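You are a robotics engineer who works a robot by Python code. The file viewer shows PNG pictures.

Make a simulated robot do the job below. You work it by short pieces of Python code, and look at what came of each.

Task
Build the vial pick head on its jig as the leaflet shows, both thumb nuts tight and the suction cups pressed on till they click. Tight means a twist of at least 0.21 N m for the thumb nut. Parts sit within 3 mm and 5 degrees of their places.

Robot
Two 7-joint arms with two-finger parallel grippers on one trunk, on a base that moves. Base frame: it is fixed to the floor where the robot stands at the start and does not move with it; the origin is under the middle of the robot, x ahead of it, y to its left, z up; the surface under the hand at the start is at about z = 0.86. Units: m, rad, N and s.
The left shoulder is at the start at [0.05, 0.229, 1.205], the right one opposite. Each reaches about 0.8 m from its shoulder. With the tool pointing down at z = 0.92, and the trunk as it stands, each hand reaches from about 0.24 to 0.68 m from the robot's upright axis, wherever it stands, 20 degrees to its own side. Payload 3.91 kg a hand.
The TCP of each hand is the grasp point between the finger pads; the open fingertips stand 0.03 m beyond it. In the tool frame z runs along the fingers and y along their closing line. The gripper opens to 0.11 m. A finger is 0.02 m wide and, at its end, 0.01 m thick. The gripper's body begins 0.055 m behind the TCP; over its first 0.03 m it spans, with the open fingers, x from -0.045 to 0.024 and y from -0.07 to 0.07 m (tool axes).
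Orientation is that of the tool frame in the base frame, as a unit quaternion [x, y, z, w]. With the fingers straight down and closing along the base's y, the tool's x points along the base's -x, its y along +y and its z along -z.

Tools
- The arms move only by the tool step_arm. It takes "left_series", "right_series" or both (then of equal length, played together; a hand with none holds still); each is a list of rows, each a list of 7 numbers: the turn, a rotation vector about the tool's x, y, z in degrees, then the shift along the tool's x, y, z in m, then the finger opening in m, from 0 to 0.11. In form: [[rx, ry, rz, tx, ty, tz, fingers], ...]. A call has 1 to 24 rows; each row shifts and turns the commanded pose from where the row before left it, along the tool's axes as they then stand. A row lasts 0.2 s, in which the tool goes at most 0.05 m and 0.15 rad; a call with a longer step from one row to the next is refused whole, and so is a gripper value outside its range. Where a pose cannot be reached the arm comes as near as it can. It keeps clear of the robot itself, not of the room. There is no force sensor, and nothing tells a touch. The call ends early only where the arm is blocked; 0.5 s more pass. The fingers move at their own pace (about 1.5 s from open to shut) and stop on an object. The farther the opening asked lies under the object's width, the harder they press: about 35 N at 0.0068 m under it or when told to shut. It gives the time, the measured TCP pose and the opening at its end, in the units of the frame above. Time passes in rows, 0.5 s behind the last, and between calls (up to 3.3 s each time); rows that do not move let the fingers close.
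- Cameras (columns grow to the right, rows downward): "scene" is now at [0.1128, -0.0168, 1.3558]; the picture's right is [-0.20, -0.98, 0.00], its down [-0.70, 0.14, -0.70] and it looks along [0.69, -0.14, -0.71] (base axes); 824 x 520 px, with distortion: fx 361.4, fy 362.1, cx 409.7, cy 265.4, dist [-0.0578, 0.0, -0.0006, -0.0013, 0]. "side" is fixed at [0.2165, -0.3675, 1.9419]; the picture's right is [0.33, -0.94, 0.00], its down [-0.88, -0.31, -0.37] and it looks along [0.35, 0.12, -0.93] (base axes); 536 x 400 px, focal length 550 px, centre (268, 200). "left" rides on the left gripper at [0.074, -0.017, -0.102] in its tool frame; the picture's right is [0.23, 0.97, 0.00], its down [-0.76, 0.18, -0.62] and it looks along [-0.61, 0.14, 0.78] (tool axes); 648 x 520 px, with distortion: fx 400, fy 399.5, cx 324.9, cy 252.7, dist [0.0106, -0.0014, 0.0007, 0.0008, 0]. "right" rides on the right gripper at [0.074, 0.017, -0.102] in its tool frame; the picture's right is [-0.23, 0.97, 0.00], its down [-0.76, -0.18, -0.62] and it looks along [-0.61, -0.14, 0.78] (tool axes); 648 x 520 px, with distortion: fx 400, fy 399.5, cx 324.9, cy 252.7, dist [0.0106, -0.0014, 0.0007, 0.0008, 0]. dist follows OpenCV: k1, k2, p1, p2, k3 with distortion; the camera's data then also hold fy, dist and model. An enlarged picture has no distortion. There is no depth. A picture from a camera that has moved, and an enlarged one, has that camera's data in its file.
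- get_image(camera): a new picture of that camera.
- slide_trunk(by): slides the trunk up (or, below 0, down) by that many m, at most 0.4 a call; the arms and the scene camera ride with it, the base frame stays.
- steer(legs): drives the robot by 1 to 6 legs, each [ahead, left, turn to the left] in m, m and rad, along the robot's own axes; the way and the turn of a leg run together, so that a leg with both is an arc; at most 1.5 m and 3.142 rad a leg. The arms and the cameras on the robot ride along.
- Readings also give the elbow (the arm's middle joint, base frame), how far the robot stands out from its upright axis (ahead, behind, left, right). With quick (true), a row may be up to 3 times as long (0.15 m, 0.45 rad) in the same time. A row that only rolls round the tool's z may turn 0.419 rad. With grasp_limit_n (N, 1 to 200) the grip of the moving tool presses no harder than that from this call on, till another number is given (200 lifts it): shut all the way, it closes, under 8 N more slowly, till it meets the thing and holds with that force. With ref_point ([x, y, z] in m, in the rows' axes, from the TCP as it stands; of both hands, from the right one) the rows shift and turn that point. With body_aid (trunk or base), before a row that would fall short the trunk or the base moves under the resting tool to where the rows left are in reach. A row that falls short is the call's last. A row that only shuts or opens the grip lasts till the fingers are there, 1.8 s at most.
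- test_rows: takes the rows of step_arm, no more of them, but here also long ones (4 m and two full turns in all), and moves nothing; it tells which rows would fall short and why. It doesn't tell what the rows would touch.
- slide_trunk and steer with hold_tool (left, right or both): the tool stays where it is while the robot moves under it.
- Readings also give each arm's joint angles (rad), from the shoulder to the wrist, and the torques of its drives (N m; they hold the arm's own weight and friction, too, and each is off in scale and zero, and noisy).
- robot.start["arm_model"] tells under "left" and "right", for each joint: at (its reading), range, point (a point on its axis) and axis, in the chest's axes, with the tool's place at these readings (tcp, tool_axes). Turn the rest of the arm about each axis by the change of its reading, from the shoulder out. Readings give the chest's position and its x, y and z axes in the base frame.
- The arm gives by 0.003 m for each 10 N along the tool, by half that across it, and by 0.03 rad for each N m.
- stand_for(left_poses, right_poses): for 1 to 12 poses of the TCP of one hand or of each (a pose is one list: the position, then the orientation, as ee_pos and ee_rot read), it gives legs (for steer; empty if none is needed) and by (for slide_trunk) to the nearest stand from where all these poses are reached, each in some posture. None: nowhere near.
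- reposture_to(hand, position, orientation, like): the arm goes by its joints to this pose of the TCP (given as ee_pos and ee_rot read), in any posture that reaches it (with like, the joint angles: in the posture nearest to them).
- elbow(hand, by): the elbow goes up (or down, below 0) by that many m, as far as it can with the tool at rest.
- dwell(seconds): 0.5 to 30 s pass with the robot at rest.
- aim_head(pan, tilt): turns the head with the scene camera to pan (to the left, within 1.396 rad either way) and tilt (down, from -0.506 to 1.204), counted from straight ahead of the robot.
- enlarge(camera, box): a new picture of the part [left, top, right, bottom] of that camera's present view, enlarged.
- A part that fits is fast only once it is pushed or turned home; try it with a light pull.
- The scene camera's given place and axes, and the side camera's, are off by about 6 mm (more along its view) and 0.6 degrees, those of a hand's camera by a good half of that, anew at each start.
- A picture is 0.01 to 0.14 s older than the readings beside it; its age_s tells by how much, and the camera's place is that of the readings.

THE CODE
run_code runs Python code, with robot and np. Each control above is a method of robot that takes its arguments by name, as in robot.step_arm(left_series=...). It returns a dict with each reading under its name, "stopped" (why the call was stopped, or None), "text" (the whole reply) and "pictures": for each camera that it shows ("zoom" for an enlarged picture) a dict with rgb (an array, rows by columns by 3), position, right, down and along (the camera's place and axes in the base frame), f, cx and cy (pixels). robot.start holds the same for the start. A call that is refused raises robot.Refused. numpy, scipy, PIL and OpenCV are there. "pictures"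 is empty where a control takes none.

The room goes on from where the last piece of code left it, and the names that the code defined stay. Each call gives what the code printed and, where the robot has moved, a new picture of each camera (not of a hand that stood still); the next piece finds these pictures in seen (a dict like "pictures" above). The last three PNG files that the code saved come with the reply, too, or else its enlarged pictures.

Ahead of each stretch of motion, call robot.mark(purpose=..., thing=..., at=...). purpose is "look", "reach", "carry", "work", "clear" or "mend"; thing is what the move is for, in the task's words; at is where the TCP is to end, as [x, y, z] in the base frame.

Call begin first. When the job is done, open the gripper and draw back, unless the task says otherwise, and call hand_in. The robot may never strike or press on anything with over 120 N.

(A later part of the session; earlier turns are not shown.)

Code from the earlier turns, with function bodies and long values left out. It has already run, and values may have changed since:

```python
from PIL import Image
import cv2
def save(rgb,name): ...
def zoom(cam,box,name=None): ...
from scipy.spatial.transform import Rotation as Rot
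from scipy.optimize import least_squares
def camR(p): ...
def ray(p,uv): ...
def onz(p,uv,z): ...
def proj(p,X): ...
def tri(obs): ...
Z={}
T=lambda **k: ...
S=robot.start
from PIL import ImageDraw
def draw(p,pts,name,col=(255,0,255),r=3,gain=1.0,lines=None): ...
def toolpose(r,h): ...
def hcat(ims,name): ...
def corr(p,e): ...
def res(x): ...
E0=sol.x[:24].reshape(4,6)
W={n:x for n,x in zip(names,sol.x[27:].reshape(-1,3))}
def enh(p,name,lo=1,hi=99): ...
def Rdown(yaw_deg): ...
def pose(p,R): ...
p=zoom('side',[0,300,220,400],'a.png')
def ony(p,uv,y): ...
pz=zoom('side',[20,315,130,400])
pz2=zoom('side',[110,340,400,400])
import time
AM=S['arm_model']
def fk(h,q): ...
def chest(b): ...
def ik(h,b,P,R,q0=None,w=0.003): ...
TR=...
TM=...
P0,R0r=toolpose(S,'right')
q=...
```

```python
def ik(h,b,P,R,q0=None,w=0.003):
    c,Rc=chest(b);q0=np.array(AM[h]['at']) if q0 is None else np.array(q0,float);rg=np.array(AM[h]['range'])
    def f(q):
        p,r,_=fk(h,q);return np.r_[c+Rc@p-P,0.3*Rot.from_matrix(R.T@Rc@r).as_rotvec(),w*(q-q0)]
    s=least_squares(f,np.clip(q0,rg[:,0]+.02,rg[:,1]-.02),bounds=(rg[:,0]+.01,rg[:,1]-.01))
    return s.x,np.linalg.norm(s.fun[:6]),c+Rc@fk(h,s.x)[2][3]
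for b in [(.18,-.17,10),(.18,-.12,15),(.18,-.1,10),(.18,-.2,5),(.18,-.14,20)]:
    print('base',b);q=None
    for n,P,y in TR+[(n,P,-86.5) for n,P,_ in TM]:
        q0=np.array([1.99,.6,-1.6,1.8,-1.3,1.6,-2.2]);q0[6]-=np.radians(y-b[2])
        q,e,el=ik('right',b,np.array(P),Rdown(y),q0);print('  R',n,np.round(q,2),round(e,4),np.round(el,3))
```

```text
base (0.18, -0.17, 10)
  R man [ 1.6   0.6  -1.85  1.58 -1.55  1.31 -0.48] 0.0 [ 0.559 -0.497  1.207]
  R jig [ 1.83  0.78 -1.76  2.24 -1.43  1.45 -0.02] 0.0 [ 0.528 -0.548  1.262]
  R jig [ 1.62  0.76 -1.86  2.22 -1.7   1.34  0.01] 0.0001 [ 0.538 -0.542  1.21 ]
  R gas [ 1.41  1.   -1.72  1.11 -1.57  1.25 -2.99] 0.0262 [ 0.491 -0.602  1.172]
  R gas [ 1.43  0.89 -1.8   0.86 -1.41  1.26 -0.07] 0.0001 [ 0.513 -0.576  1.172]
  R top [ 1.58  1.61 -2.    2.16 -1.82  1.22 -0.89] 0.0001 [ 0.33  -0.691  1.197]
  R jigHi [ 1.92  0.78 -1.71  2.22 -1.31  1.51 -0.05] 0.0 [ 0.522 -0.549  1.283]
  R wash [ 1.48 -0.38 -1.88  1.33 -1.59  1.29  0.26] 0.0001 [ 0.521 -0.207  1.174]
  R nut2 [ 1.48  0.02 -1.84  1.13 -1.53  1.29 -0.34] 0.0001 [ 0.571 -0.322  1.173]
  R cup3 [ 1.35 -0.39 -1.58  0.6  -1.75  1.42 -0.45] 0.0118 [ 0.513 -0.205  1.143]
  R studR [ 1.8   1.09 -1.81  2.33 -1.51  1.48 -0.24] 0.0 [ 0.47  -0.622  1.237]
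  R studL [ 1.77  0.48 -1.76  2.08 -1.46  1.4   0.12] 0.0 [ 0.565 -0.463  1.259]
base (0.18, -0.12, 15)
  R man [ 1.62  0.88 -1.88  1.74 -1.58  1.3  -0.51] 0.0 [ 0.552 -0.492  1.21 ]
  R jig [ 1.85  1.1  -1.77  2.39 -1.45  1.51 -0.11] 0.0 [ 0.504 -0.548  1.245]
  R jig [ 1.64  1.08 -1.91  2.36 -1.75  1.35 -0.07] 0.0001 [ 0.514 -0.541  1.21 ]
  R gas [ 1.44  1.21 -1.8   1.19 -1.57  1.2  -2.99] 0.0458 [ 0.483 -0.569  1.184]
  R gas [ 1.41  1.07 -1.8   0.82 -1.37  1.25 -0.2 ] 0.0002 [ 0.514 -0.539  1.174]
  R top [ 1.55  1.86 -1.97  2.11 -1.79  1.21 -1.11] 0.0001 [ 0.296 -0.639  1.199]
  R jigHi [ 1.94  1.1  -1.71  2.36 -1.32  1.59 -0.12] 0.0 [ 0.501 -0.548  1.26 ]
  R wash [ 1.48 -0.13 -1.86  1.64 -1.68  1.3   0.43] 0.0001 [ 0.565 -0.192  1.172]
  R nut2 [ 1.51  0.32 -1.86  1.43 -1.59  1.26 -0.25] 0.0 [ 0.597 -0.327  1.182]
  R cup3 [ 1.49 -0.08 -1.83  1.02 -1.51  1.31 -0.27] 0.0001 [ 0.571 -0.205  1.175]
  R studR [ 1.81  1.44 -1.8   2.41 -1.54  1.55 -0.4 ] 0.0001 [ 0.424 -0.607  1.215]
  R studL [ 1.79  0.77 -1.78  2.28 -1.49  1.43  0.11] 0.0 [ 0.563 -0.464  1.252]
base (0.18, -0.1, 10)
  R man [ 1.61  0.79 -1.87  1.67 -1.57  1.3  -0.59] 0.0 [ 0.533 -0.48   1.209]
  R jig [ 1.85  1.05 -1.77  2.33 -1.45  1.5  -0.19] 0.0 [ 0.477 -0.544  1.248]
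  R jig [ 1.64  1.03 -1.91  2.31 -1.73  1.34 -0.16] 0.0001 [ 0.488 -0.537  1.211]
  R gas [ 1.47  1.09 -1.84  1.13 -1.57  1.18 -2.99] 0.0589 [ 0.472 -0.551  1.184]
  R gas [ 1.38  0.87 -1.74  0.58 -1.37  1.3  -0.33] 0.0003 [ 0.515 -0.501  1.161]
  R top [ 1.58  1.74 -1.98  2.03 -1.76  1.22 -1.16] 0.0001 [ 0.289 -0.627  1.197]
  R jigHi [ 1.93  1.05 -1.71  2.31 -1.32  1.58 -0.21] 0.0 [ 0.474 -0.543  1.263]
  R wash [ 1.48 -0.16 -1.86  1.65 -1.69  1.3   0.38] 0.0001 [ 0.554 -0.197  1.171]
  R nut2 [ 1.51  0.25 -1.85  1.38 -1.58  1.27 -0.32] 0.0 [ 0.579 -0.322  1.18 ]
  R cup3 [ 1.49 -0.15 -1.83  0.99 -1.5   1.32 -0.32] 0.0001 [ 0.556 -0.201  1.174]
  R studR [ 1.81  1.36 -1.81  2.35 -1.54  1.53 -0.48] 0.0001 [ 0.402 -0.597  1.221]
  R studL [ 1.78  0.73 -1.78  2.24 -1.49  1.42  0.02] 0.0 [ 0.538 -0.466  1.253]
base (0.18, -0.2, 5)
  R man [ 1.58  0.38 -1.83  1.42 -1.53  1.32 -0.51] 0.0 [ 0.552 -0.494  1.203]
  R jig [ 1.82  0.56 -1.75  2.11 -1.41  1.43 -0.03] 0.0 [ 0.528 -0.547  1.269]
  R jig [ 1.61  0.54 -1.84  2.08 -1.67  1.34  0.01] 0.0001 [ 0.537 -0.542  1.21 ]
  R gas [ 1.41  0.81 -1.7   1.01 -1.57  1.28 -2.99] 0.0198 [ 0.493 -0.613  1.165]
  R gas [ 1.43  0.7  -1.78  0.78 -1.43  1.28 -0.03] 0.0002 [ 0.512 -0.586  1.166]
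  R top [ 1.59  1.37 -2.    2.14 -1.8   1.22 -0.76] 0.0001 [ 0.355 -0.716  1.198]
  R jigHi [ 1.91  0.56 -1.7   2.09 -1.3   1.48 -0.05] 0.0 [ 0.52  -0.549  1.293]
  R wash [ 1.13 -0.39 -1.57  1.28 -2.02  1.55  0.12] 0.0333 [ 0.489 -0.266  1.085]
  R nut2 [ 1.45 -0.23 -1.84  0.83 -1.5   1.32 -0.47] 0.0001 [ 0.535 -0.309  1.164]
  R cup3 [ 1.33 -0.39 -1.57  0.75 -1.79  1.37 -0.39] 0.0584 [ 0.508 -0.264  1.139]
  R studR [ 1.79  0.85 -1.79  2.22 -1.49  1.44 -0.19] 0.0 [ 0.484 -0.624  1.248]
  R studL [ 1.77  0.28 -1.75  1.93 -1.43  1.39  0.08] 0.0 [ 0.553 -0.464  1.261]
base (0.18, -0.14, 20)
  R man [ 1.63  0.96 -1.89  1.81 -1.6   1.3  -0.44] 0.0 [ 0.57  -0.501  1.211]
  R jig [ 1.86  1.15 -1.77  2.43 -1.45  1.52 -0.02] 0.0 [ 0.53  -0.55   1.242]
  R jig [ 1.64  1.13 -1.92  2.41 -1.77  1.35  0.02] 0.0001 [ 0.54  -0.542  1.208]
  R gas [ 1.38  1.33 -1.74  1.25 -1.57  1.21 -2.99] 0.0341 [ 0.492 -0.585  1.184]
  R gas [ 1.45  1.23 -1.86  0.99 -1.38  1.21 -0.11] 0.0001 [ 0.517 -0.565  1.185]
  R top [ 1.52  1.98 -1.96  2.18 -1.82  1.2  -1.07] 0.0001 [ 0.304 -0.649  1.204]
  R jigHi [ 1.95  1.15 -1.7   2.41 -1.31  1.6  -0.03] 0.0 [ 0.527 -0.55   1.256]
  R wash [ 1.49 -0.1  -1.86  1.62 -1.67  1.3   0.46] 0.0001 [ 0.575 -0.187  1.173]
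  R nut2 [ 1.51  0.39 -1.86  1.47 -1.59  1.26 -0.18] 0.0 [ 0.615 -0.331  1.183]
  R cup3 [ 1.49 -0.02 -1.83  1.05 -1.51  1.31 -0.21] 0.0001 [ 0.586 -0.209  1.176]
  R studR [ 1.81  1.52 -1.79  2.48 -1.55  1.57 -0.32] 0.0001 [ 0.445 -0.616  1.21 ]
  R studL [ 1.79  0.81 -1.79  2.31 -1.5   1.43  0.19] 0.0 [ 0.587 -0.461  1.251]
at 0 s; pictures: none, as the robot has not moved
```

```python
LOG=[]
def rd(r):
    global last
    last=r;LOG.append({k:v for k,v in r.items() if k!='pictures'})
    print('t',r.get('time'),'stopped',r.get('stopped'),'R',r['right_ee_pos'],r['right_ee_rot'],'gap',r['right_finger_gap'],'\n  q',r['right_joint angles'],'tq',r['right_joint torques'],'elb',r['right_elbow'],'chest',r['chest position'])
    return r
Z['r_full0']=S['pictures']['right']
robot.mark(purpose='reach',thing='manifold',at=[0.55,-0.226,1.197])
r=rd(robot.steer(legs=[[0.145,0.018,0.035]]));print(r['text'])
```

```text
t 1.9 stopped None R [0.5492, -0.226, 1.1978] [-0.018, 1.0, 0.0, 0.0] gap 0.11 
  q [-0.361, 2.41, 0.586, 1.873, -0.81, 1.412, -2.498] tq [8.64, 5.34, 3.7, -3.71, -0.08, 0.01, -0.02] elb [0.3038, -0.4005, 1.4239] chest [0.1427, 0.0211, 1.2043]
time: 1.9
left_ee_pos: [0.6069, 0.152, 1.1314]
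left_ee_rot: [-0.017, 1.0, 0.0, 0.001]
left_finger_gap: 0.11
left_joint angles: [1.855, 0.541, -1.585, 1.63, -1.318, 1.688, -2.039]
left_joint torques: [12.9, 0.03, 5.95, -0.67, -0.06, -0.07, 0.02]
left_elbow: [0.446, 0.4044, 1.2816]
right_ee_pos: [0.5492, -0.226, 1.1978]
right_ee_rot: [-0.018, 1.0, 0.0, 0.0]
right_finger_gap: 0.11
right_joint angles: [-0.361, 2.41, 0.586, 1.873, -0.81, 1.412, -2.498]
right_joint torques: [8.64, 5.34, 3.7, -3.71, -0.08, 0.01, -0.02]
right_elbow: [0.3038, -0.4005, 1.4239]
trunk travel left (down, up): [-0.425, 0.078]
robot x, y, heading: [0.1435, 0.023, 0.038]
stands out: [0.512, 0.295, 0.432, 0.502]
chest position: [0.1427, 0.0211, 1.2043]
chest axes: [[0.9994, 0.0342, 0.0005], [-0.0342, 0.9994, 0.0001], [-0.0005, -0.0001, 1.0]]
head pan, tilt: [-0.199, 0.791]
at 2 s; pictures: scene, right, left, side
```

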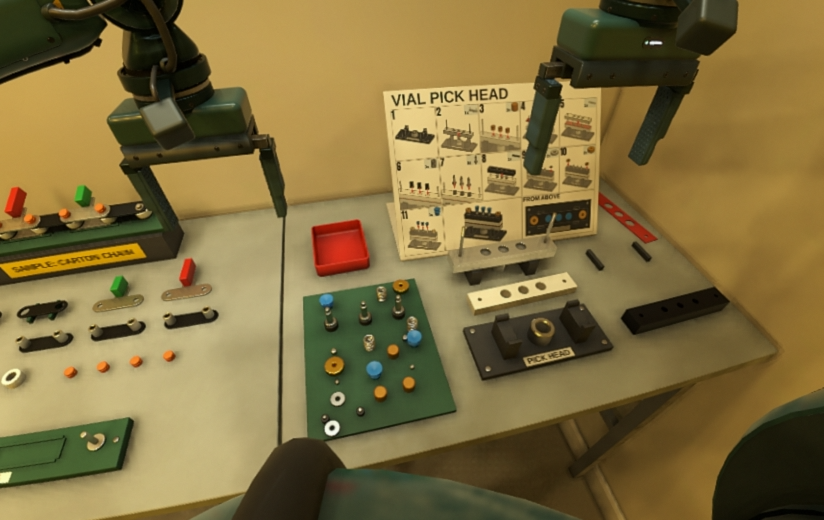

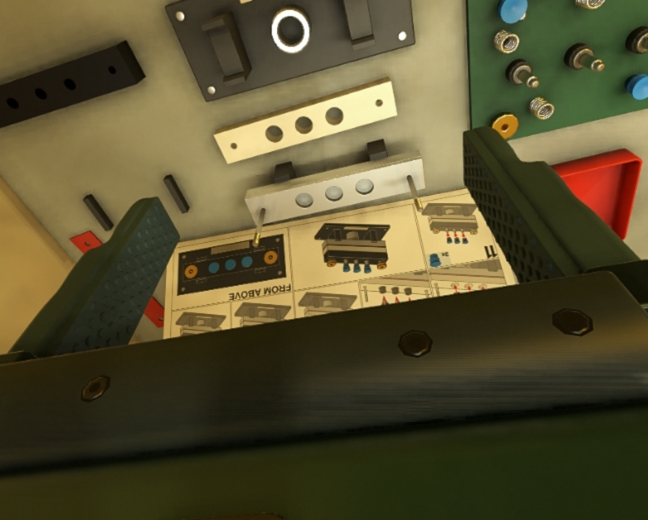

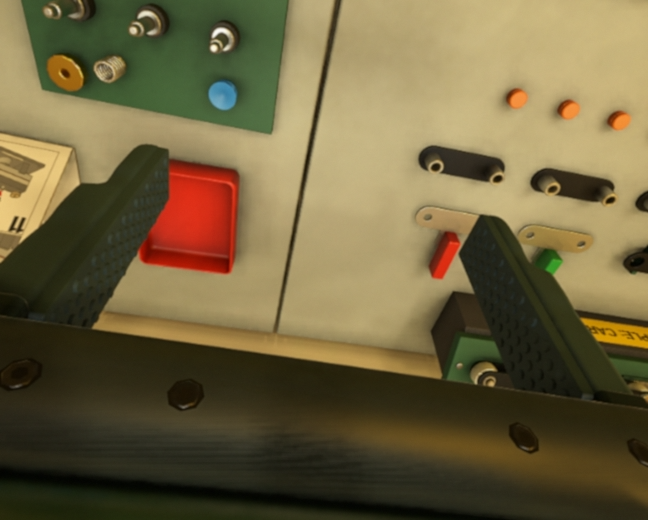

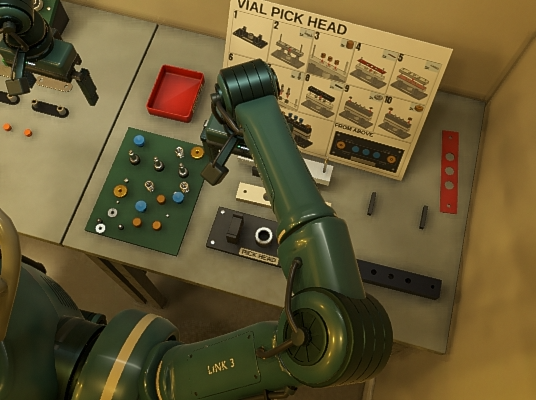

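```python
def camrel(r,h='right',c=None):
    p,R=toolpose(r,h);c=c or r['pictures'][h]
    return R.T@(c['position']-p),R.T@camR(c)
for h in('right','left'):
    t0,Rr0=camrel(S,h);t1,Rr1=camrel(last,h,seen[h]);print(h,t0,t1,Rot.from_matrix(Rr0.T@Rr1).as_rotvec())
print(seen['scene']['position'],S['pictures']['scene']['position'])
for r_,pp in((S,S['pictures']),(last,seen)):
    cs=pp['scene'];print([camR(cs).T@(pp[h]['position']-cs['position']) for h in('right','left')],[Rot.from_matrix(camR(cs).T@camR(pp[h])).as_rotvec() for h in('right','left')])
Z['r2_a']=zoom('right',[160,0,440,225],'a.png');Z['r2_m']=zoom('right',[440,0,648,165],'b.png');Z['sc2_j']=zoom('scene',[435,205,625,385],'c.png')
Z['r2_t']=zoom('right',[0,20,180,160]);Z['sc2_m']=zoom('scene',[295,270,465,440]);Z['l2_m']=zoom('left',[20,0,290,140])
```

```text
right [ 0.0725  0.0187 -0.1027] [ 0.0737  0.0174 -0.1023] [-0.0007  0.0001  0.0028]
left [ 0.0727 -0.0176 -0.1019] [ 0.0733 -0.0175 -0.1021] [ 0.0049  0.0014 -0.0027]
[0.2567 0.0078 1.3558] [ 0.1128 -0.0168  1.3558]
[array([ 0.1788, -0.1394,  0.2167]), array([-0.1678, -0.0948,  0.2643])] [array([-0.0309, -0.1665, -3.1146]), array([-0.4027,  0.149 ,  2.7898])]
[array([ 0.1805, -0.1391,  0.2163]), array([-0.1679, -0.0937,  0.2652])] [array([-0.0298, -0.1692, -3.1134]), array([-0.4037,  0.1506,  2.7891])]
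at 2 s; pictures: a.png, b.png, c.png
```

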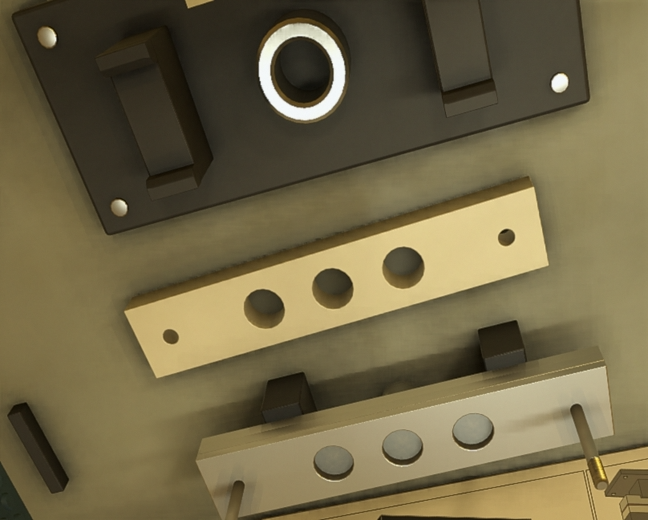

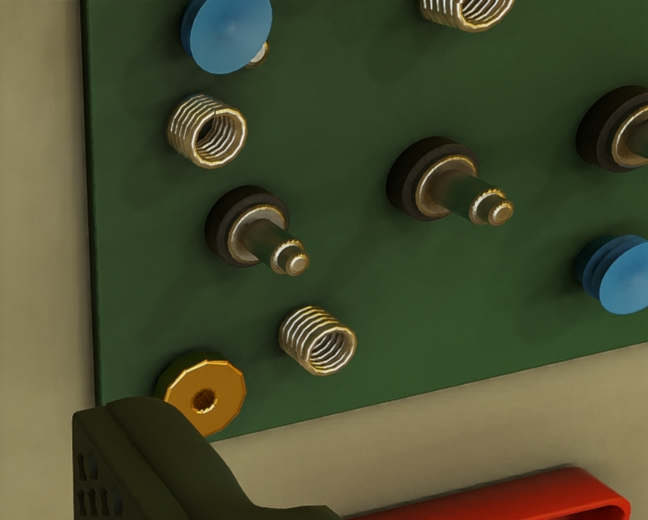

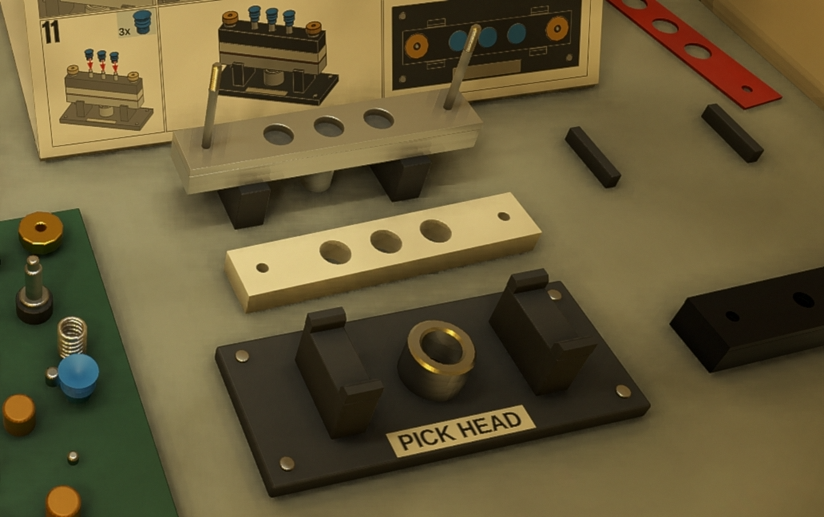

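```python
src=r'''
from scipy.ndimage import map_coordinates, gaussian_filter1d
import scipy.sparse as sp
PV={};PM={};PS={};VIEWS={};FE={};OB={}
class Rec:
    def __init__(s):s.used=set()
    def __getitem__(s,k):s.used.add(k);return PV[k]
def par(n,v,s):
    PV[n]=np.atleast_1d(np.array(v,float));PM[n]=PV[n].copy();PS[n]=np.ones(len(PV[n]))*np.array(s,float)
def rv(v): return cv2.Rodrigues(np.array(v,float))[0]
def lg(R): return Rot.from_matrix(R).as_rotvec()
def ortho(R):
    u,s,vt=np.linalg.svd(R);return u@vt
MT={'right':(np.array([.0735,.0175,-.1023]),ortho(np.array([[-.2272,-.7614,-.6072],[.9738,-.1776,-.1417],[0,-.6235,.7818]])))}
def tool(P,v):
    V=VIEWS[v];d=P['v:'+v];return V['p']+d[:3],rv(d[3:])@V['R']
def camtool(P):
    t,Rm=MT['right'];e=P['mount'];return t+Rm@e[:3],Rm@rv(e[3:])
def cam(P,v):
    V=VIEWS[v]
    if V['cam']=='right':
        p,R=tool(P,v);t,Rm=camtool(P);return p+R@t,R@Rm
    d=P['v:'+v];e=P['mount_'+V['cam']];R=rv(d[3:])@V['R'];return V['p']+d[:3]+R@e[:3],R@rv(e[3:])
def addview(v,camname,pic,r=None):
    V=dict(cam=camname,tiles=[],given=(np.array(pic['position']),camR(pic)))
    if camname=='right':
        p1,R1=toolpose(r,'right');t,Rm=MT['right'];R2=camR(pic)@Rm.T;p2=np.array(pic['position'])-R2@t
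        V['p']=(p1+p2)/2;V['R']=ortho(R1+R2);V['r']={k:x for k,x in r.items() if k not in('pictures','text')};V['both']=(p1,R1,p2,R2)
        par('v:'+v,np.zeros(6),[.0005]*3+[.0015]*3)
    else:
        V['p'],V['R']=V['given'];par('v:'+v,np.zeros(6),[1e-6]*6 if camname=='side' else [.0007]*3+[.002]*3)
    VIEWS[v]=V;return V
def addtile(v,p):
    VIEWS[v]['tiles'].append(dict(rgb=np.asarray(p['rgb']).astype(np.uint8),f=p['f'],cx=p['cx'],cy=p['cy']))
def vpic(v,i=0):
    c,R=cam(PV,v);t=dict(VIEWS[v]['tiles'][i]);t.update(position=c,right=R[:,0],down=R[:,1],along=R[:,2]);return t
# frames: ('w',) world, ('o',param) object pose in the world, ('t',param) pose in the tool, ('c',parent,param) child
def frame(P,fr,v):
    if fr[0]=='w':return np.zeros(3),np.eye(3)
    if fr[0]=='T':return tool(P,v)
    if fr[0]=='o':
        e=P[fr[1]];return e[:3],rv([e[3],e[4],0])@rv([0,0,e[5]])
    if fr[0]=='t':
        p,R=tool(P,v);R=R@np.diag([-1.,1,-1]);e=P[fr[1]];return p+R@e[:3],R@rv([e[3],e[4],0])@rv([0,0,e[5]])
    if fr[0]=='c':
        p,R=frame(P,fr[1],v);e=P[fr[2]];return p+R@e[:3],R@rv([e[3],e[4],0])@rv([0,0,e[5]])
# features: FE[name]=(kind,frame,fn(P)) ; circle: (x,y,z,r) ; line: (A,B) ; cyl: (x,y,z0,z1,r)
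def geom(P,f,v):
    k,fr,fn=FE[f];p,R=frame(P,fr,v);g=fn(P)
    if k=='circle':return k,p+R@np.array(g[:3]),R,g[3]
    if k=='line':return k,p+R@np.array(g[0],float),p+R@np.array(g[1],float)
    if k=='cyl':return k,p+R@np.array([g[0],g[1],g[2]]),p+R@np.array([g[0],g[1],g[3]]),g[4]
def resid(P,v,f,xy):
    c,R=cam(P,v);g=geom(P,f,v);d=np.c_[xy,np.ones(len(xy))]@R.T
    if g[0]=='circle':
        _,X,Ro,r=g;n=Ro[:,2];t=((X-c)@n)/(d@n);q=c+d*t[:,None]-X;rr=np.linalg.norm(q,axis=1);u=q/rr[:,None]
        tg=np.cross(n,u);m=np.cross(d,tg);m/=np.linalg.norm(m,axis=1)[:,None]
        return (rr-r)*np.abs((m*u).sum(1))/np.linalg.norm(X-c)
    A,B=g[1],g[2];m=np.cross(d,B-A);m/=np.linalg.norm(m,axis=1)[:,None];e=m@(A-c);D=np.linalg.norm((A+B)/2-c)
    return e/D if g[0]=='line' else (np.abs(e)-g[3])/D
def samples(v,f,n=48,arc=None,P=None):
    P=P or PV;c,R=cam(P,v);g=geom(P,f,v)
    if g[0]=='circle':
        _,X,Ro,r=g;a=np.linspace(0,2*np.pi,n,endpoint=False)
        if arc is not None:
            w=Ro.T@(c-X);a0=np.arctan2(w[1],w[0]);a=a0+np.radians(np.concatenate([np.linspace(x,y,max(3,int(n*(y-x)/360))) for x,y in (arc if isinstance(arc,list) else [arc])]))
        pts=X+r*(np.outer(np.cos(a),Ro[:,0])+np.outer(np.sin(a),Ro[:,1]));tg=-np.outer(np.sin(a),Ro[:,0])+np.outer(np.cos(a),Ro[:,1])
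    else:
        A,B=g[1],g[2];s=np.linspace(.03,.97,n) if arc is None or g[0]=='cyl' else np.concatenate([np.linspace(x,y,max(3,int(n*(y-x)))) for x,y in (arc if isinstance(arc,list) else [arc])])
        if g[0]=='cyl':
            s=s[::2];ax=(B-A)/np.linalg.norm(B-A);w=c-A;w-=ax*(w@ax);D=np.linalg.norm(w);w/=D;m=np.cross(ax,w);k=g[3]/D
            pts=np.vstack([A+np.outer(s,B-A)+g[3]*(k*w+sg*np.sqrt(1-k*k)*m) for sg in ((1,-1) if arc is None else (arc,))])
        else:pts=A+np.outer(s,B-A)
        tg=np.tile((B-A)/np.linalg.norm(B-A),(len(pts),1))
    a=(pts-c)@R;b=(pts+1e-4*tg-c)@R;xy=a[:,:2]/a[:,2:];t=b[:,:2]/b[:,2:]-xy;t/=np.linalg.norm(t,axis=1)[:,None]
    return xy,np.c_[-t[:,1],t[:,0]],np.linalg.norm(a,axis=1),pts
def hidden(v,pts):
    V=VIEWS[v]
    if V['cam']!='right':return np.zeros(len(pts),bool)
    p,R=tool(PV,v);c=camtool(PV)[0];q=(pts-p)@R;g=V['r']['right_finger_gap']/2;H=np.zeros(len(pts),bool)
    boxes=[([-.027,-.06,-.11],[.0255,.06,-.0545])]
    for s in(1,-1):
        for (x,y0,y1,z0,z1) in((.0112,.0006,.0135,-.06,.0305),(.0125,.0006,.018,-.06,.013)):
            ys=sorted([s*(g+y0),s*(g+y1)]);boxes.append(([-x,ys[0],z0],[x,ys[1],z1]))
    d=q-c+1e-12
    for lo,hi in boxes:
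        t0=(np.array(lo)-c)/d;t1=(np.array(hi)-c)/d;a=np.minimum(t0,t1).max(1);b=np.maximum(t0,t1).min(1);H|=(a<b)&(a<.995)&(b>0)
    return H
def find(v,f,rng=1.0,n=48,arc=None,minG=2.0,chan=None,pol=0,store=True,occl=True):
    xy,nr,D,pts=samples(v,f,n,arc);H=hidden(v,pts) if occl else np.zeros(len(pts),bool);out=[];fs=[]
    for p,m,dd,h in zip(xy,nr,D,H):
        if h:continue
        best=None;w=rng*1e-3/dd
        for t in VIEWS[v]['tiles']:
            u=p*t['f']+[t['cx'],t['cy']];W=w*t['f']+5;hh,ww=t['rgb'].shape[:2]
            mg=min(u[0],u[1],ww-1-u[0],hh-1-u[1])-W
            if mg>0 and(best is None or (round(t['f']/50),mg)>best[0]):best=((round(t['f']/50),mg),t,u,W)
        if best is None:continue
        _,t,u,W=best;s=np.arange(-W,W+.01,.5);tt=np.array([m[1],-m[0]])
        Q=(u+s[None,:,None]*m+np.array([-1.5,0,1.5])[:,None,None]*tt).astype(np.float32)
        pr=np.sqrt(cv2.remap(t['rgb'],Q[...,0],Q[...,1],cv2.INTER_LINEAR).astype(float).mean(0)/255+.01)*255
        gr=gaussian_filter1d(pr,2.0,axis=0,order=1,mode='nearest')*2
        if chan is not None or pol:
            G=gr@np.array(chan if chan is not None else [.577]*3);G=np.abs(G) if not pol else np.maximum(G*pol,0)
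        else:G=np.linalg.norm(gr,axis=1)
        pk=np.where((G[1:-1]>G[:-2])&(G[1:-1]>=G[2:])&(np.abs(s[1:-1])<=W-4)&(G[1:-1]>minG))[0]+1
        if not len(pk):continue
        i=pk[np.argmax(G[pk]*np.exp(-.5*(s[pk]/(.8*(W-4)))**2))]
        o=.5*(G[i-1]-G[i+1])/(G[i-1]-2*G[i]+G[i+1]);out.append(p+m*(s[i]+.5*o)/t['f']);fs.append(t['f'])
    if len(out)<4:
        OB.pop((v,f),None);return 0
    if store:OB[(v,f)]=dict(xy=np.array(out),sig=max(.6/np.mean(fs),.0003)*max(1,np.sqrt(len(out)/12)),raw=max(.6/np.mean(fs),.0003))
    return len(out)
def click(v,i,f,uvs,sig=1.5):
    t=VIEWS[v]['tiles'][i];OB[(v,f)]=dict(xy=(np.array(uvs,float)-[t['cx'],t['cy']])/t['f'],sig=sig/t['f'],raw=3*sig/t['f'])
EXTRA={}
def solve(keys=None,free=None,it=8,scale=1.0,show=False):
    keys=[k for k in (OB if keys is None else keys) if k in OB];blocks=[]
    for k in keys:
        o=OB[k];blocks.append((lambda P,k=k,o=o:resid(P,k[0],k[1],o['xy'])/o['sig'],o['sig']/o['raw']))
    for k,fn in EXTRA.items():blocks.append((fn,0))
    deps=[]
    for fn,_ in blocks:
        R=Rec();fn(R);deps.append(R.used)
    allp=set().union(*deps[:len(keys)]) if free is None else set(free)
    if free is None:
        for d in deps[len(keys):]:
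            if d&allp:allp|=d
    idx={};n=0
    for p in sorted(allp):
        for j in range(len(PV[p])):
            if PS[p][j]>2e-6:idx[(p,j)]=n;n+=1
    for _ in range(it):
        Hs=np.zeros((n,n));gs=np.zeros(n)
        for (fn,rb),d in zip(blocks,deps):
            cols=[(p,j) for p in d if p in allp for j in range(len(PV[p])) if (p,j) in idx]
            if not cols:continue
            r0=fn(PV);J=np.empty((len(r0),len(cols)))
            for c,(p,j) in enumerate(cols):
                PV[p][j]+=1e-6;J[:,c]=(fn(PV)-r0)/1e-6;PV[p][j]-=1e-6
            w=1/(1+(r0*rb/(1.5*scale))**2);ii=[idx[c] for c in cols]
            Hs[np.ix_(ii,ii)]+=J.T@(J*w[:,None]);gs[ii]+=J.T@(w*r0)
        for (p,j),i in idx.items():Hs[i,i]+=1/PS[p][j]**2;gs[i]+=(PV[p][j]-PM[p][j])/PS[p][j]**2
        dx=-np.linalg.solve(Hs,gs)
        for (p,j),i in idx.items():PV[p][j]+=dx[i]
        if np.abs(dx).max()<5e-6:break
    global COV,IDX;COV=np.linalg.inv(Hs);IDX=idx
    if show:report(keys)
def sd_(p):return np.array([np.sqrt(COV[IDX[(p,j)],IDX[(p,j)]]) if (p,j) in IDX else 0 for j in range(len(PV[p]))])
def pp(*ns):
    for n in ns:print(n,np.round(PV[n]*1000,2),'+-',np.round(sd_(n)*1000,2))
def report(keys=None,thr=0):
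    s=''
    for k in (keys or OB):
        if k not in OB:continue
        o=OB[k];r=np.abs(resid(PV,k[0],k[1],o['xy']))/o['raw']
        if np.median(r)>=thr:s+='%s/%s n%d %.1f in%d%%; '%(k[0],k[1],len(r),np.median(r),100*np.mean(r<2))
    print(s)
def track(v,feats,free,rngs=(3,1.5,.7,.4),**kw):
    feats={f:{} for f in feats} if not isinstance(feats,dict) else feats
    for rg in rngs:
        for f,k in feats.items():find(v,f,rng=rg,**{**kw,**k})
        D=np.median([samples(v,f,4)[2].mean() for f in feats]);raw=np.median([OB[(v,f)]['raw'] for f in feats if (v,f) in OB])
        for sc in (max(1,rg*1e-3/D/raw/2),max(1,rg*1e-3/D/raw/6)):solve([(v,f) for f in feats],free,it=4,scale=sc)
def render(v,box=None,center=None,half=None,W=824,H=520,gain=1.0):
    # picture of a view from its tiles; center = world point, half = half width in m
    c,R=cam(PV,v);T=VIEWS[v]['tiles']
    if center is not None:
        a=(np.array(center)-c)@R;x,y=a[:2]/a[2];hw=half/a[2];F=W/2/hw;cx=W/2-x*F;cy=H/2-y*F
    else:t=T[box];F,cx,cy=t['f'],t['cx'],t['cy'];H,W=t['rgb'].shape[:2]
    im=np.zeros((H,W,3),np.uint8)
    for t in sorted(T,key=lambda t:t['f']):
        k=F/t['f'];M=np.array([[k,0,cx-k*t['cx']],[0,k,cy-k*t['cy']]]);a=cv2.warpAffine(t['rgb'],M,(W,H),flags=cv2.INTER_CUBIC,borderMode=cv2.BORDER_REPLICATE)
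        m=cv2.warpAffine(np.ones(t['rgb'].shape[:2],np.uint8),M,(W,H),flags=cv2.INTER_NEAREST)>0;im[m]=a[m]
    if gain!=1:im=(255*(im/255.)**(1/gain)).astype(np.uint8)
    return dict(rgb=im,f=F,cx=cx,cy=cy,position=c,right=R[:,0],down=R[:,1],along=R[:,2])
def overlay(v,name=None,feats=None,pts=True,marks=None,**kw):
    global LASTR
    p=LASTR=render(v,**kw);im=Image.fromarray(p['rgb']);d=ImageDraw.Draw(im);o=np.array([p['cx'],p['cy']])
    for f in (feats if feats is not None else [k[1] for k in OB if k[0]==v]):
        xy=samples(v,f,40)[0]*p['f']+o
        for u in xy:d.point(tuple(np.round(u)),fill=(0,255,255));d.point(tuple(np.round(u)+[1,0]),fill=(0,120,255))
        if pts and (v,f) in OB:
            for u in OB[(v,f)]['xy']*p['f']+o:d.point(tuple(np.round(u)),fill=(255,0,0));d.point(tuple(np.round(u)+[0,1]),fill=(255,0,255))
    for m in (marks or []):
        u,w=proj(p,m)[0];d.line([u-4,w,u+4,w],fill=(0,255,0));d.line([u,w-4,u,w+4],fill=(0,255,0))
    if name:im.save(name)
    return im
CAMI={'right':(400,324.9,252.7,648,520),'scene':(361.4,409.7,265.4,824,520),'side':(549.5,268,200,536,400)}
def tiles_at(v,pts,zf=6):
    V=VIEWS[v];f,cx,cy,W,H=CAMI[V['cam']];c,R=cam(PV,v)
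    for X in pts:
        a=(np.array(X)-c)@R;x,y=a[:2]/a[2];k=1+(-.0578 if V['cam']=='scene' else 0)*(x*x+y*y);u=f*x*k+cx;w=f*y*k+cy
        if a[2]<0 or not(-10<u<W+10 and -10<w<H+10):continue
        bw,bh=W/zf,H/zf;l=np.clip(u-bw/2,0,W-bw);t=np.clip(w-bh/2,0,H-bh);addtile(v,zoom(V['cam'],[l,t,l+bw,t+bh]))
def snap(v,camname='right',grid=True):
    pic=robot.get_image(camera=camname)['pictures'][camname];addview(v,camname,pic,last);f,cx,cy,W,H=CAMI[camname]
    addtile(v,zoom(camname,[0,0,W,H]))
    if grid and camname=='right':
        for t in(0,100,200):
            for l in(0,117,235,353,470):addtile(v,zoom('right',[l,t,l+178,t+143]))
'''
open('lib.py','w').write(src);exec(src)
par('mount',E0[3],[.003]*3+[.004]*3);PM['mount'][:]=0
par('mount_scene',E0[0],[.005,.005,.007]+[.008]*3);PM['mount_scene'][:]=0
par('mount_side',E0[1],[.005,.005,.007]+[.008]*3);PM['mount_side'][:]=0
addview('r0','right',S['pictures']['right'],S);[addtile('r0',Z[k]) for k in('r_jig','r_f0','r_f00','r_f1','r_f2')]
addview('s0','scene',S['pictures']['scene']);[addtile('s0',Z[k]) for k in('sc_jig','sc_mat','sc_r')]
addview('d0','side',S['pictures']['side']);[addtile('d0',Z[k]) for k in('sd_r','sd_mat')]
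t=time.time();snap('r1');print(time.time()-t)
snap('s1','scene')
for l,t in[(300,270),(300,345),(400,270),(400,345),(440,205),(450,260),(455,310),(520,200),(520,260),(520,310),(600,270),(580,180)]:addtile('s1',zoom('scene',[l,t,l+140,t+88]))
for l,t in[(200,200),(80,120),(130,120),(80,185),(130,185),(400,120),(400,160),(290,130),(380,240)]:addtile('d0',zoom('side',[l,t,l+90,t+67]))
overlay('s1','a.png',center=W['bush'],half=.075,gain=1.6);overlay('r1','b.png',center=W['m2'],half=.12);overlay('r1','c.png',center=W['bush'],half=.12,gain=1.6)
```

```text
12.649841547012329
at 2 s; pictures: a.png, b.png, c.png
```

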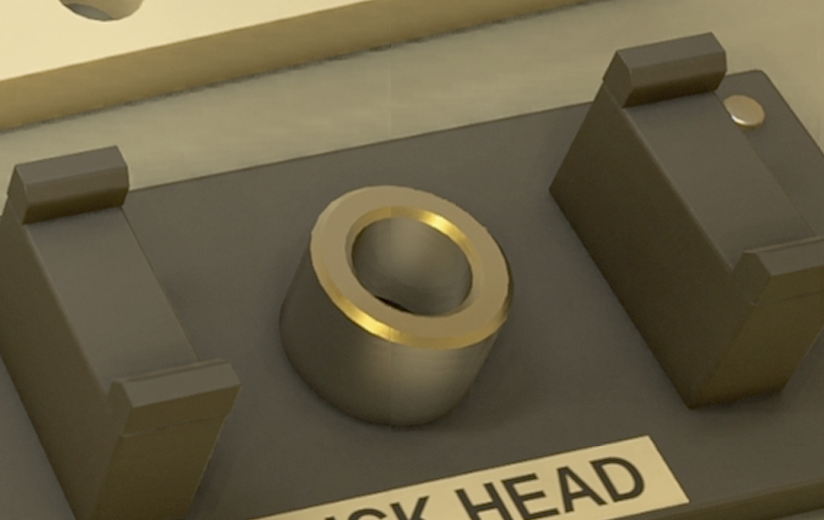

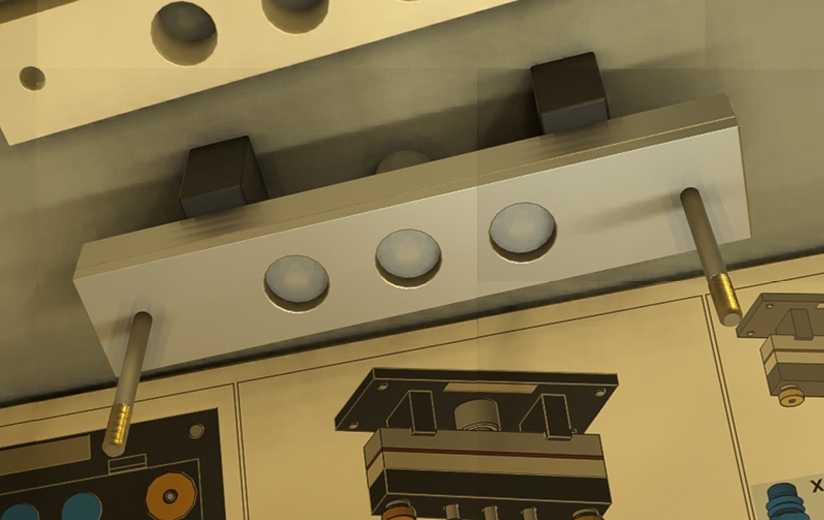

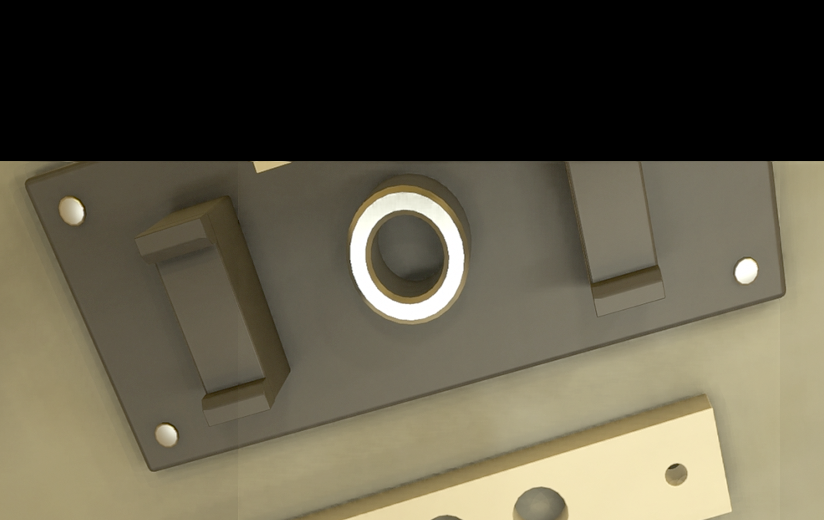

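```python
def obj(n,p,yaw,tilt=1e-6): par(n,[*p,0,0,np.radians(yaw)],[.01,.01,.01,tilt,tilt,.05])
obj('jig',W['bush'],3.5);obj('spa',W['sp2'],5.5);obj('man',W['m2'],3.8);obj('top',(W['tL']+W['tR'])/2,4.9);obj('gas',(W['gF']+W['gN'])/2,11-90)
par('pitch',.034,.001);par('stud',.082,.001);par('hl',.096,.002);par('hw',.018,.002)
par('r_spa',[.0095,.0034],.001);par('r_man',.0092,.001);par('r_top',[.0055,.0034],.001);par('r_gas',[.010,.0034],.001);par('hwg',[.018,.096],.002)
par('js',[.034,.098,-.0255,.0038],[.002,.002,.002,.001]);par('bush',[.0115,.0155],.001);par('studg',[.003,.066],[.0005,.004])
def bar(n,fr,rp,studhole=True,hw='hw'):
    for i in(-1,0,1):FE['%s_h%d'%(n,i+1)]=('circle',fr,lambda P,i=i:(0,i*P['pitch'][0],0,P[rp][0]))
    for i,s in((-1,'R'),(1,'L')):
        if studhole:FE['%s_s%s'%(n,s)]=('circle',fr,lambda P,i=i:(0,i*P['stud'][0],0,P[rp][1]))
        else:FE['%s_st%s'%(n,s)]=('cyl',fr,lambda P,i=i:(0,i*P['stud'][0],.006,.045,P['studg'][0]))
        L=(lambda P:P['hl'][0]) if hw=='hw' else (lambda P:P[hw][1])
        FE['%s_e%s'%(n,s)]=('line',fr,lambda P,i=i,L=L:((-P[hw][0],i*L(P),0),(P[hw][0],i*L(P),0)))
        FE['%s_e%s'%(n,'N' if i<0 else 'F')]=('line',fr,lambda P,i=i,L=L:((i*P[hw][0],-L(P),0),(i*P[hw][0],L(P),0)))
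    return [k for k in FE if k.startswith(n+'_')]
Fspa=bar('spa',('o','spa'),'r_spa');Fman=bar('man',('o','man'),'r_man',False);Ftop=bar('top',('o','top'),'r_top');Fgas=bar('gas',('o','gas'),'r_gas',hw='hwg')
for k,(a,b) in enumerate([(1,1),(-1,1),(1,-1),(-1,-1)]):FE['js%d'%k]=('circle',('o','jig'),lambda P,a=a,b=b:(a*P['js'][0],b*P['js'][1],P['js'][2],P['js'][3]))
FE['b_in']=('circle',('o','jig'),lambda P:(0,0,0,P['bush'][0]));FE['b_out']=('circle',('o','jig'),lambda P:(0,0,0,P['bush'][1]))
Fjig=['js0','js1','js2','js3','b_in','b_out']
for v in('r1','s1'):track(v,['spa_h0','spa_h1','spa_h2','spa_sL','spa_sR'],['v:'+v],rngs=(3,1.5))
overlay('r1','a.png',feats=Fspa+Fman+Fjig,center=[.62,-.25,.89],half=.14,W=1200,H=900,gain=1.3);overlay('s1','b.png',feats=Fspa+Fman+Fjig,center=[.61,-.25,.89],half=.15,W=1200,H=900,gain=1.3)
```

```text
at 2 s; pictures: a.png, b.png
```

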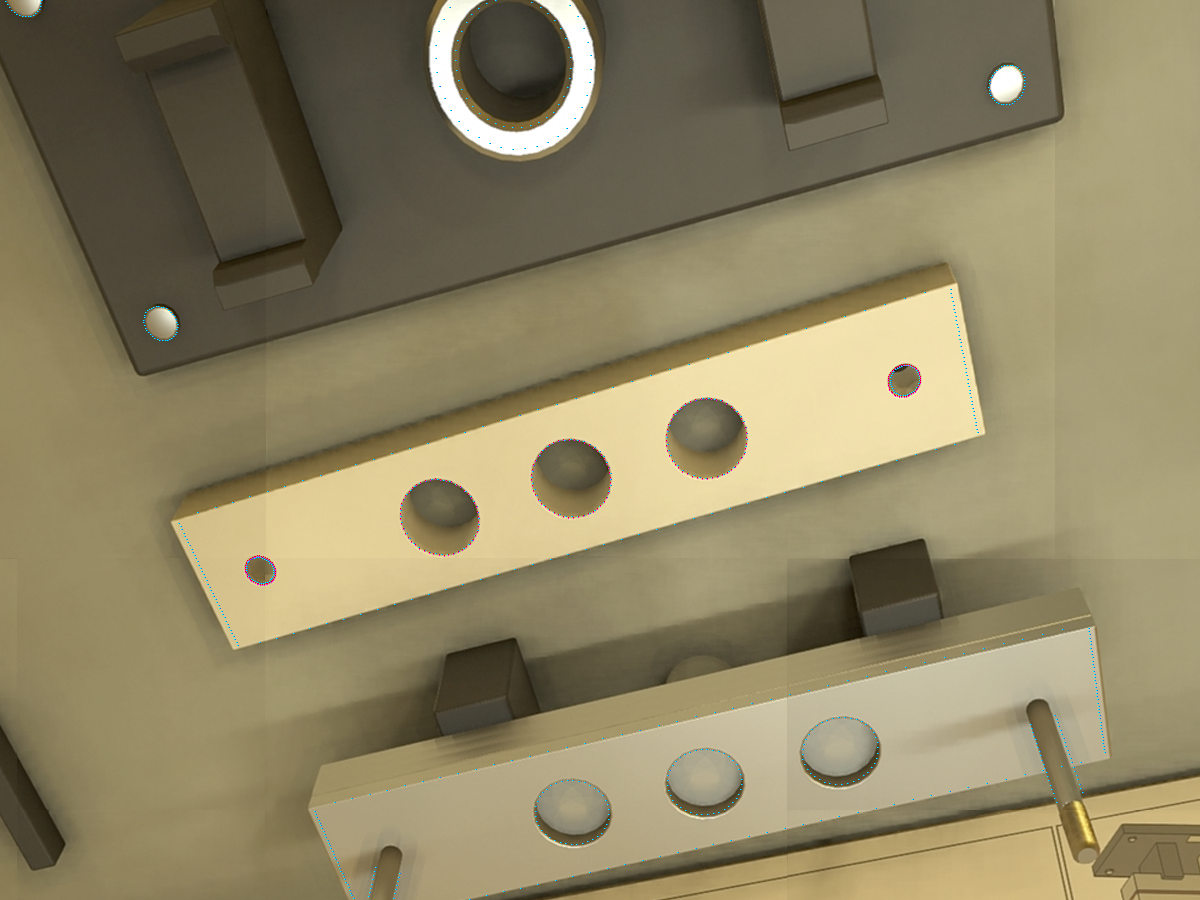

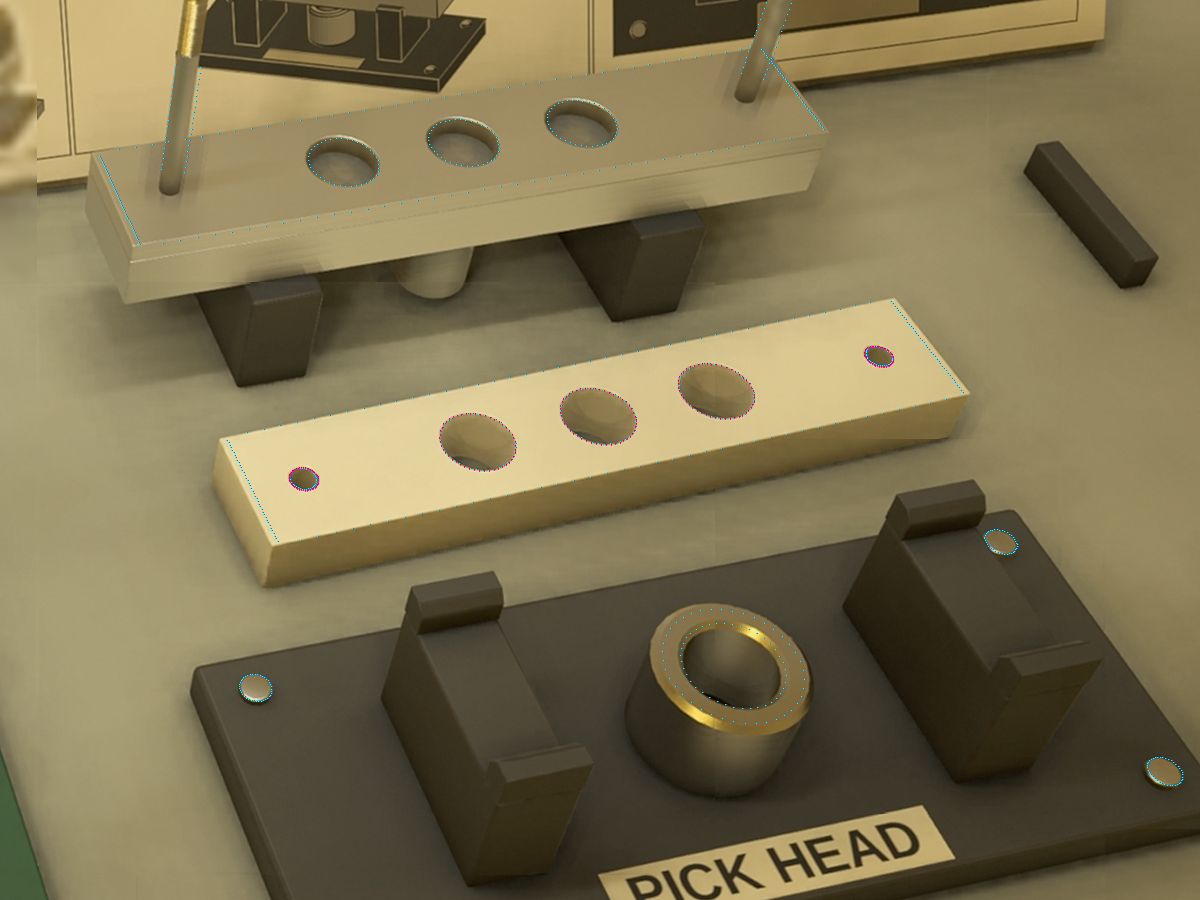

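```python
PV['hl'][0]=PM['hl'][0]=.0975;PV['studg'][0]=PM['studg'][0]=.0025;PV['bush'][:]=PM['bush'][:]=[.0122,.0163]
par('filt',[.8859,.0078],[.005,.001]);par('wash',[.8755,.0035,.0098],[.005,.001,.001]);par('nut',[.8844,.0032,.0138],[.005,.001,.001]);par('cup',[.8931,.0112],[.005,.001]);par('stem',[.9156,.0022],[.005,.001]);par('spr',[.8924,.0078],[.005,.001])
Fmat={}
def small(n,kind,circs):
    par(n,W[n][:2],.01)
    for s,j in circs:FE[n+s]=('circle',('w',),lambda P,j=j:(P[n][0],P[n][1],P[kind][0],P[kind][j]));Fmat[n+s]={}
for i in(1,2,3):small('filt%d'%i,'filt',[('',1)]);small('cup%d'%i,'cup',[('',1)])
for i in(1,2):small('washer%d'%i,'wash',[('i',1),('o',2)])
for v in('r0','s0','d0','r1','s1'):
    hs=[f for f in Fspa+Fman+Ftop+Fgas if '_h' in f or f[-3:] in('_sL','_sR')]+Fjig[:4]
    if v=='r0':hs=[f for f in hs if not f.startswith('gas') ]
    if v=='r1':hs=[f for f in hs if not f.startswith('gas') ]
    if v=='d0':hs=[f for f in hs if f not in('js0','js1','spa_h2','spa_sL','man_h2')]
    track(v,hs,['v:'+v] if v!='d0' else ['mount_side'],rngs=(2,1.2))
solve(scale=3);solve()
USE={}
for v in('r0','s0','d0','r1','s1'):
    fs=[k[1] for k in OB if k[0]==v]+[f for f in Fspa+Fman if '_e' in f and v!='d0']+(['b_in','b_out'] if v[0]=='r' else [])+list(Fmat)
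    if v=='s1':fs+=['man_stL','man_stR']
    USE[v]=fs
for rg in(1.5,.8,.5):
    for v,fs in USE.items():
        for f in fs:find(v,f,rg)
    solve(scale=2*rg+.5);solve()
report(thr=1.2);pp('mount','mount_scene','mount_side','jig','spa','man','top','gas','pitch','stud','hl','hw','r_spa','r_man','r_top','r_gas','hwg','js','bush','studg','filt','cup','wash','v:r0','v:r1','v:s0','v:s1')
overlay('r1','a.png',center=[.62,-.25,.89],half=.14,W=1200,H=900,gain=1.3);overlay('s1','b.png',center=[.55,.0,.88],half=.13,W=1200,H=1000,gain=1.3)
```

```text
s0/man_eN n48 1.9 in64%; r1/man_eL n48 1.4 in100%; s1/man_eN n47 2.4 in17%; 
mount [ 4.35  0.24 -1.04  0.89 -4.08 -1.69] +- [1.81 1.79 1.87 1.42 1.77 2.07]
mount_scene [ 6.4  -0.5   3.09 -2.76  1.33 -1.47] +- [1.93 1.81 2.14 1.57 2.2  2.2 ]
mount_side [ 1.1   1.63  2.29  5.02  2.87 -2.76] +- [2.26 2.14 3.1  1.26 1.49 2.27]
jig [ 535.6  -251.13  902.65    0.      0.     59.88] +- [1.86 1.84 1.87 0.   0.   2.44]
spa [ 628.03 -261.6   880.21    0.      0.     95.17] +- [1.93 1.89 1.89 0.   0.   2.46]
man [ 695.64 -241.74  917.93    0.      0.     59.68] +- [1.98 1.93 1.86 0.   0.   2.51]
top [ 543.51 -511.83  888.27    0.      0.     84.78] +- [2.05 2.13 1.88 0.   0.   2.48]
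gas [  818.65  -575.79   865.       0.       0.   -1378.25] +- [2.4  2.44 1.94 0.   0.   2.66]
pitch [34.01] +- [0.1]
stud [81.97] +- [0.24]
hl [97.81] +- [0.29]
hw [17.96] +- [0.06]
r_spa [9.56 3.67] +- [0.04 0.03]
r_man [9.59] +- [0.04]
r_top [5.54 3.52] +- [0.03 0.03]
r_gas [9.77 3.64] +- [0.05 0.06]
hwg [18. 96.] +- [0 0]
js [ 34.02  97.95 -26.36   3.6 ] +- [0.1  0.29 0.21 0.02]
bush [12.12 16.55] +- [0.06 0.07]
studg [ 2.78 66.  ] +- [0.04 4.  ]
filt [885.6    8.11] +- [1.88 0.04]
cup [892.61  11.01] +- [1.87 0.04]
wash [875.38   3.78   9.59] +- [1.9  0.03 0.04]
v:r0 [-0.05 -0.06 -0.13 -0.25  1.29  0.14] +- [0.42 0.41 0.37 1.07 1.13 1.05]
v:r1 [ 0.06  0.18  0.15 -0.38 -1.01 -0.4 ] +- [0.42 0.41 0.37 1.07 1.13 1.06]
v:s0 [-0.08 -0.   -0.07  0.04  0.1  -0.04] +- [0.55 0.54 0.51 1.4  1.41 1.4 ]
v:s1 [ 0.09 -0.13  0.06 -0.13  0.12  0.06] +- [0.55 0.54 0.51 1.4  1.41 1.4 ]
at 2 s; pictures: a.png, b.png
```

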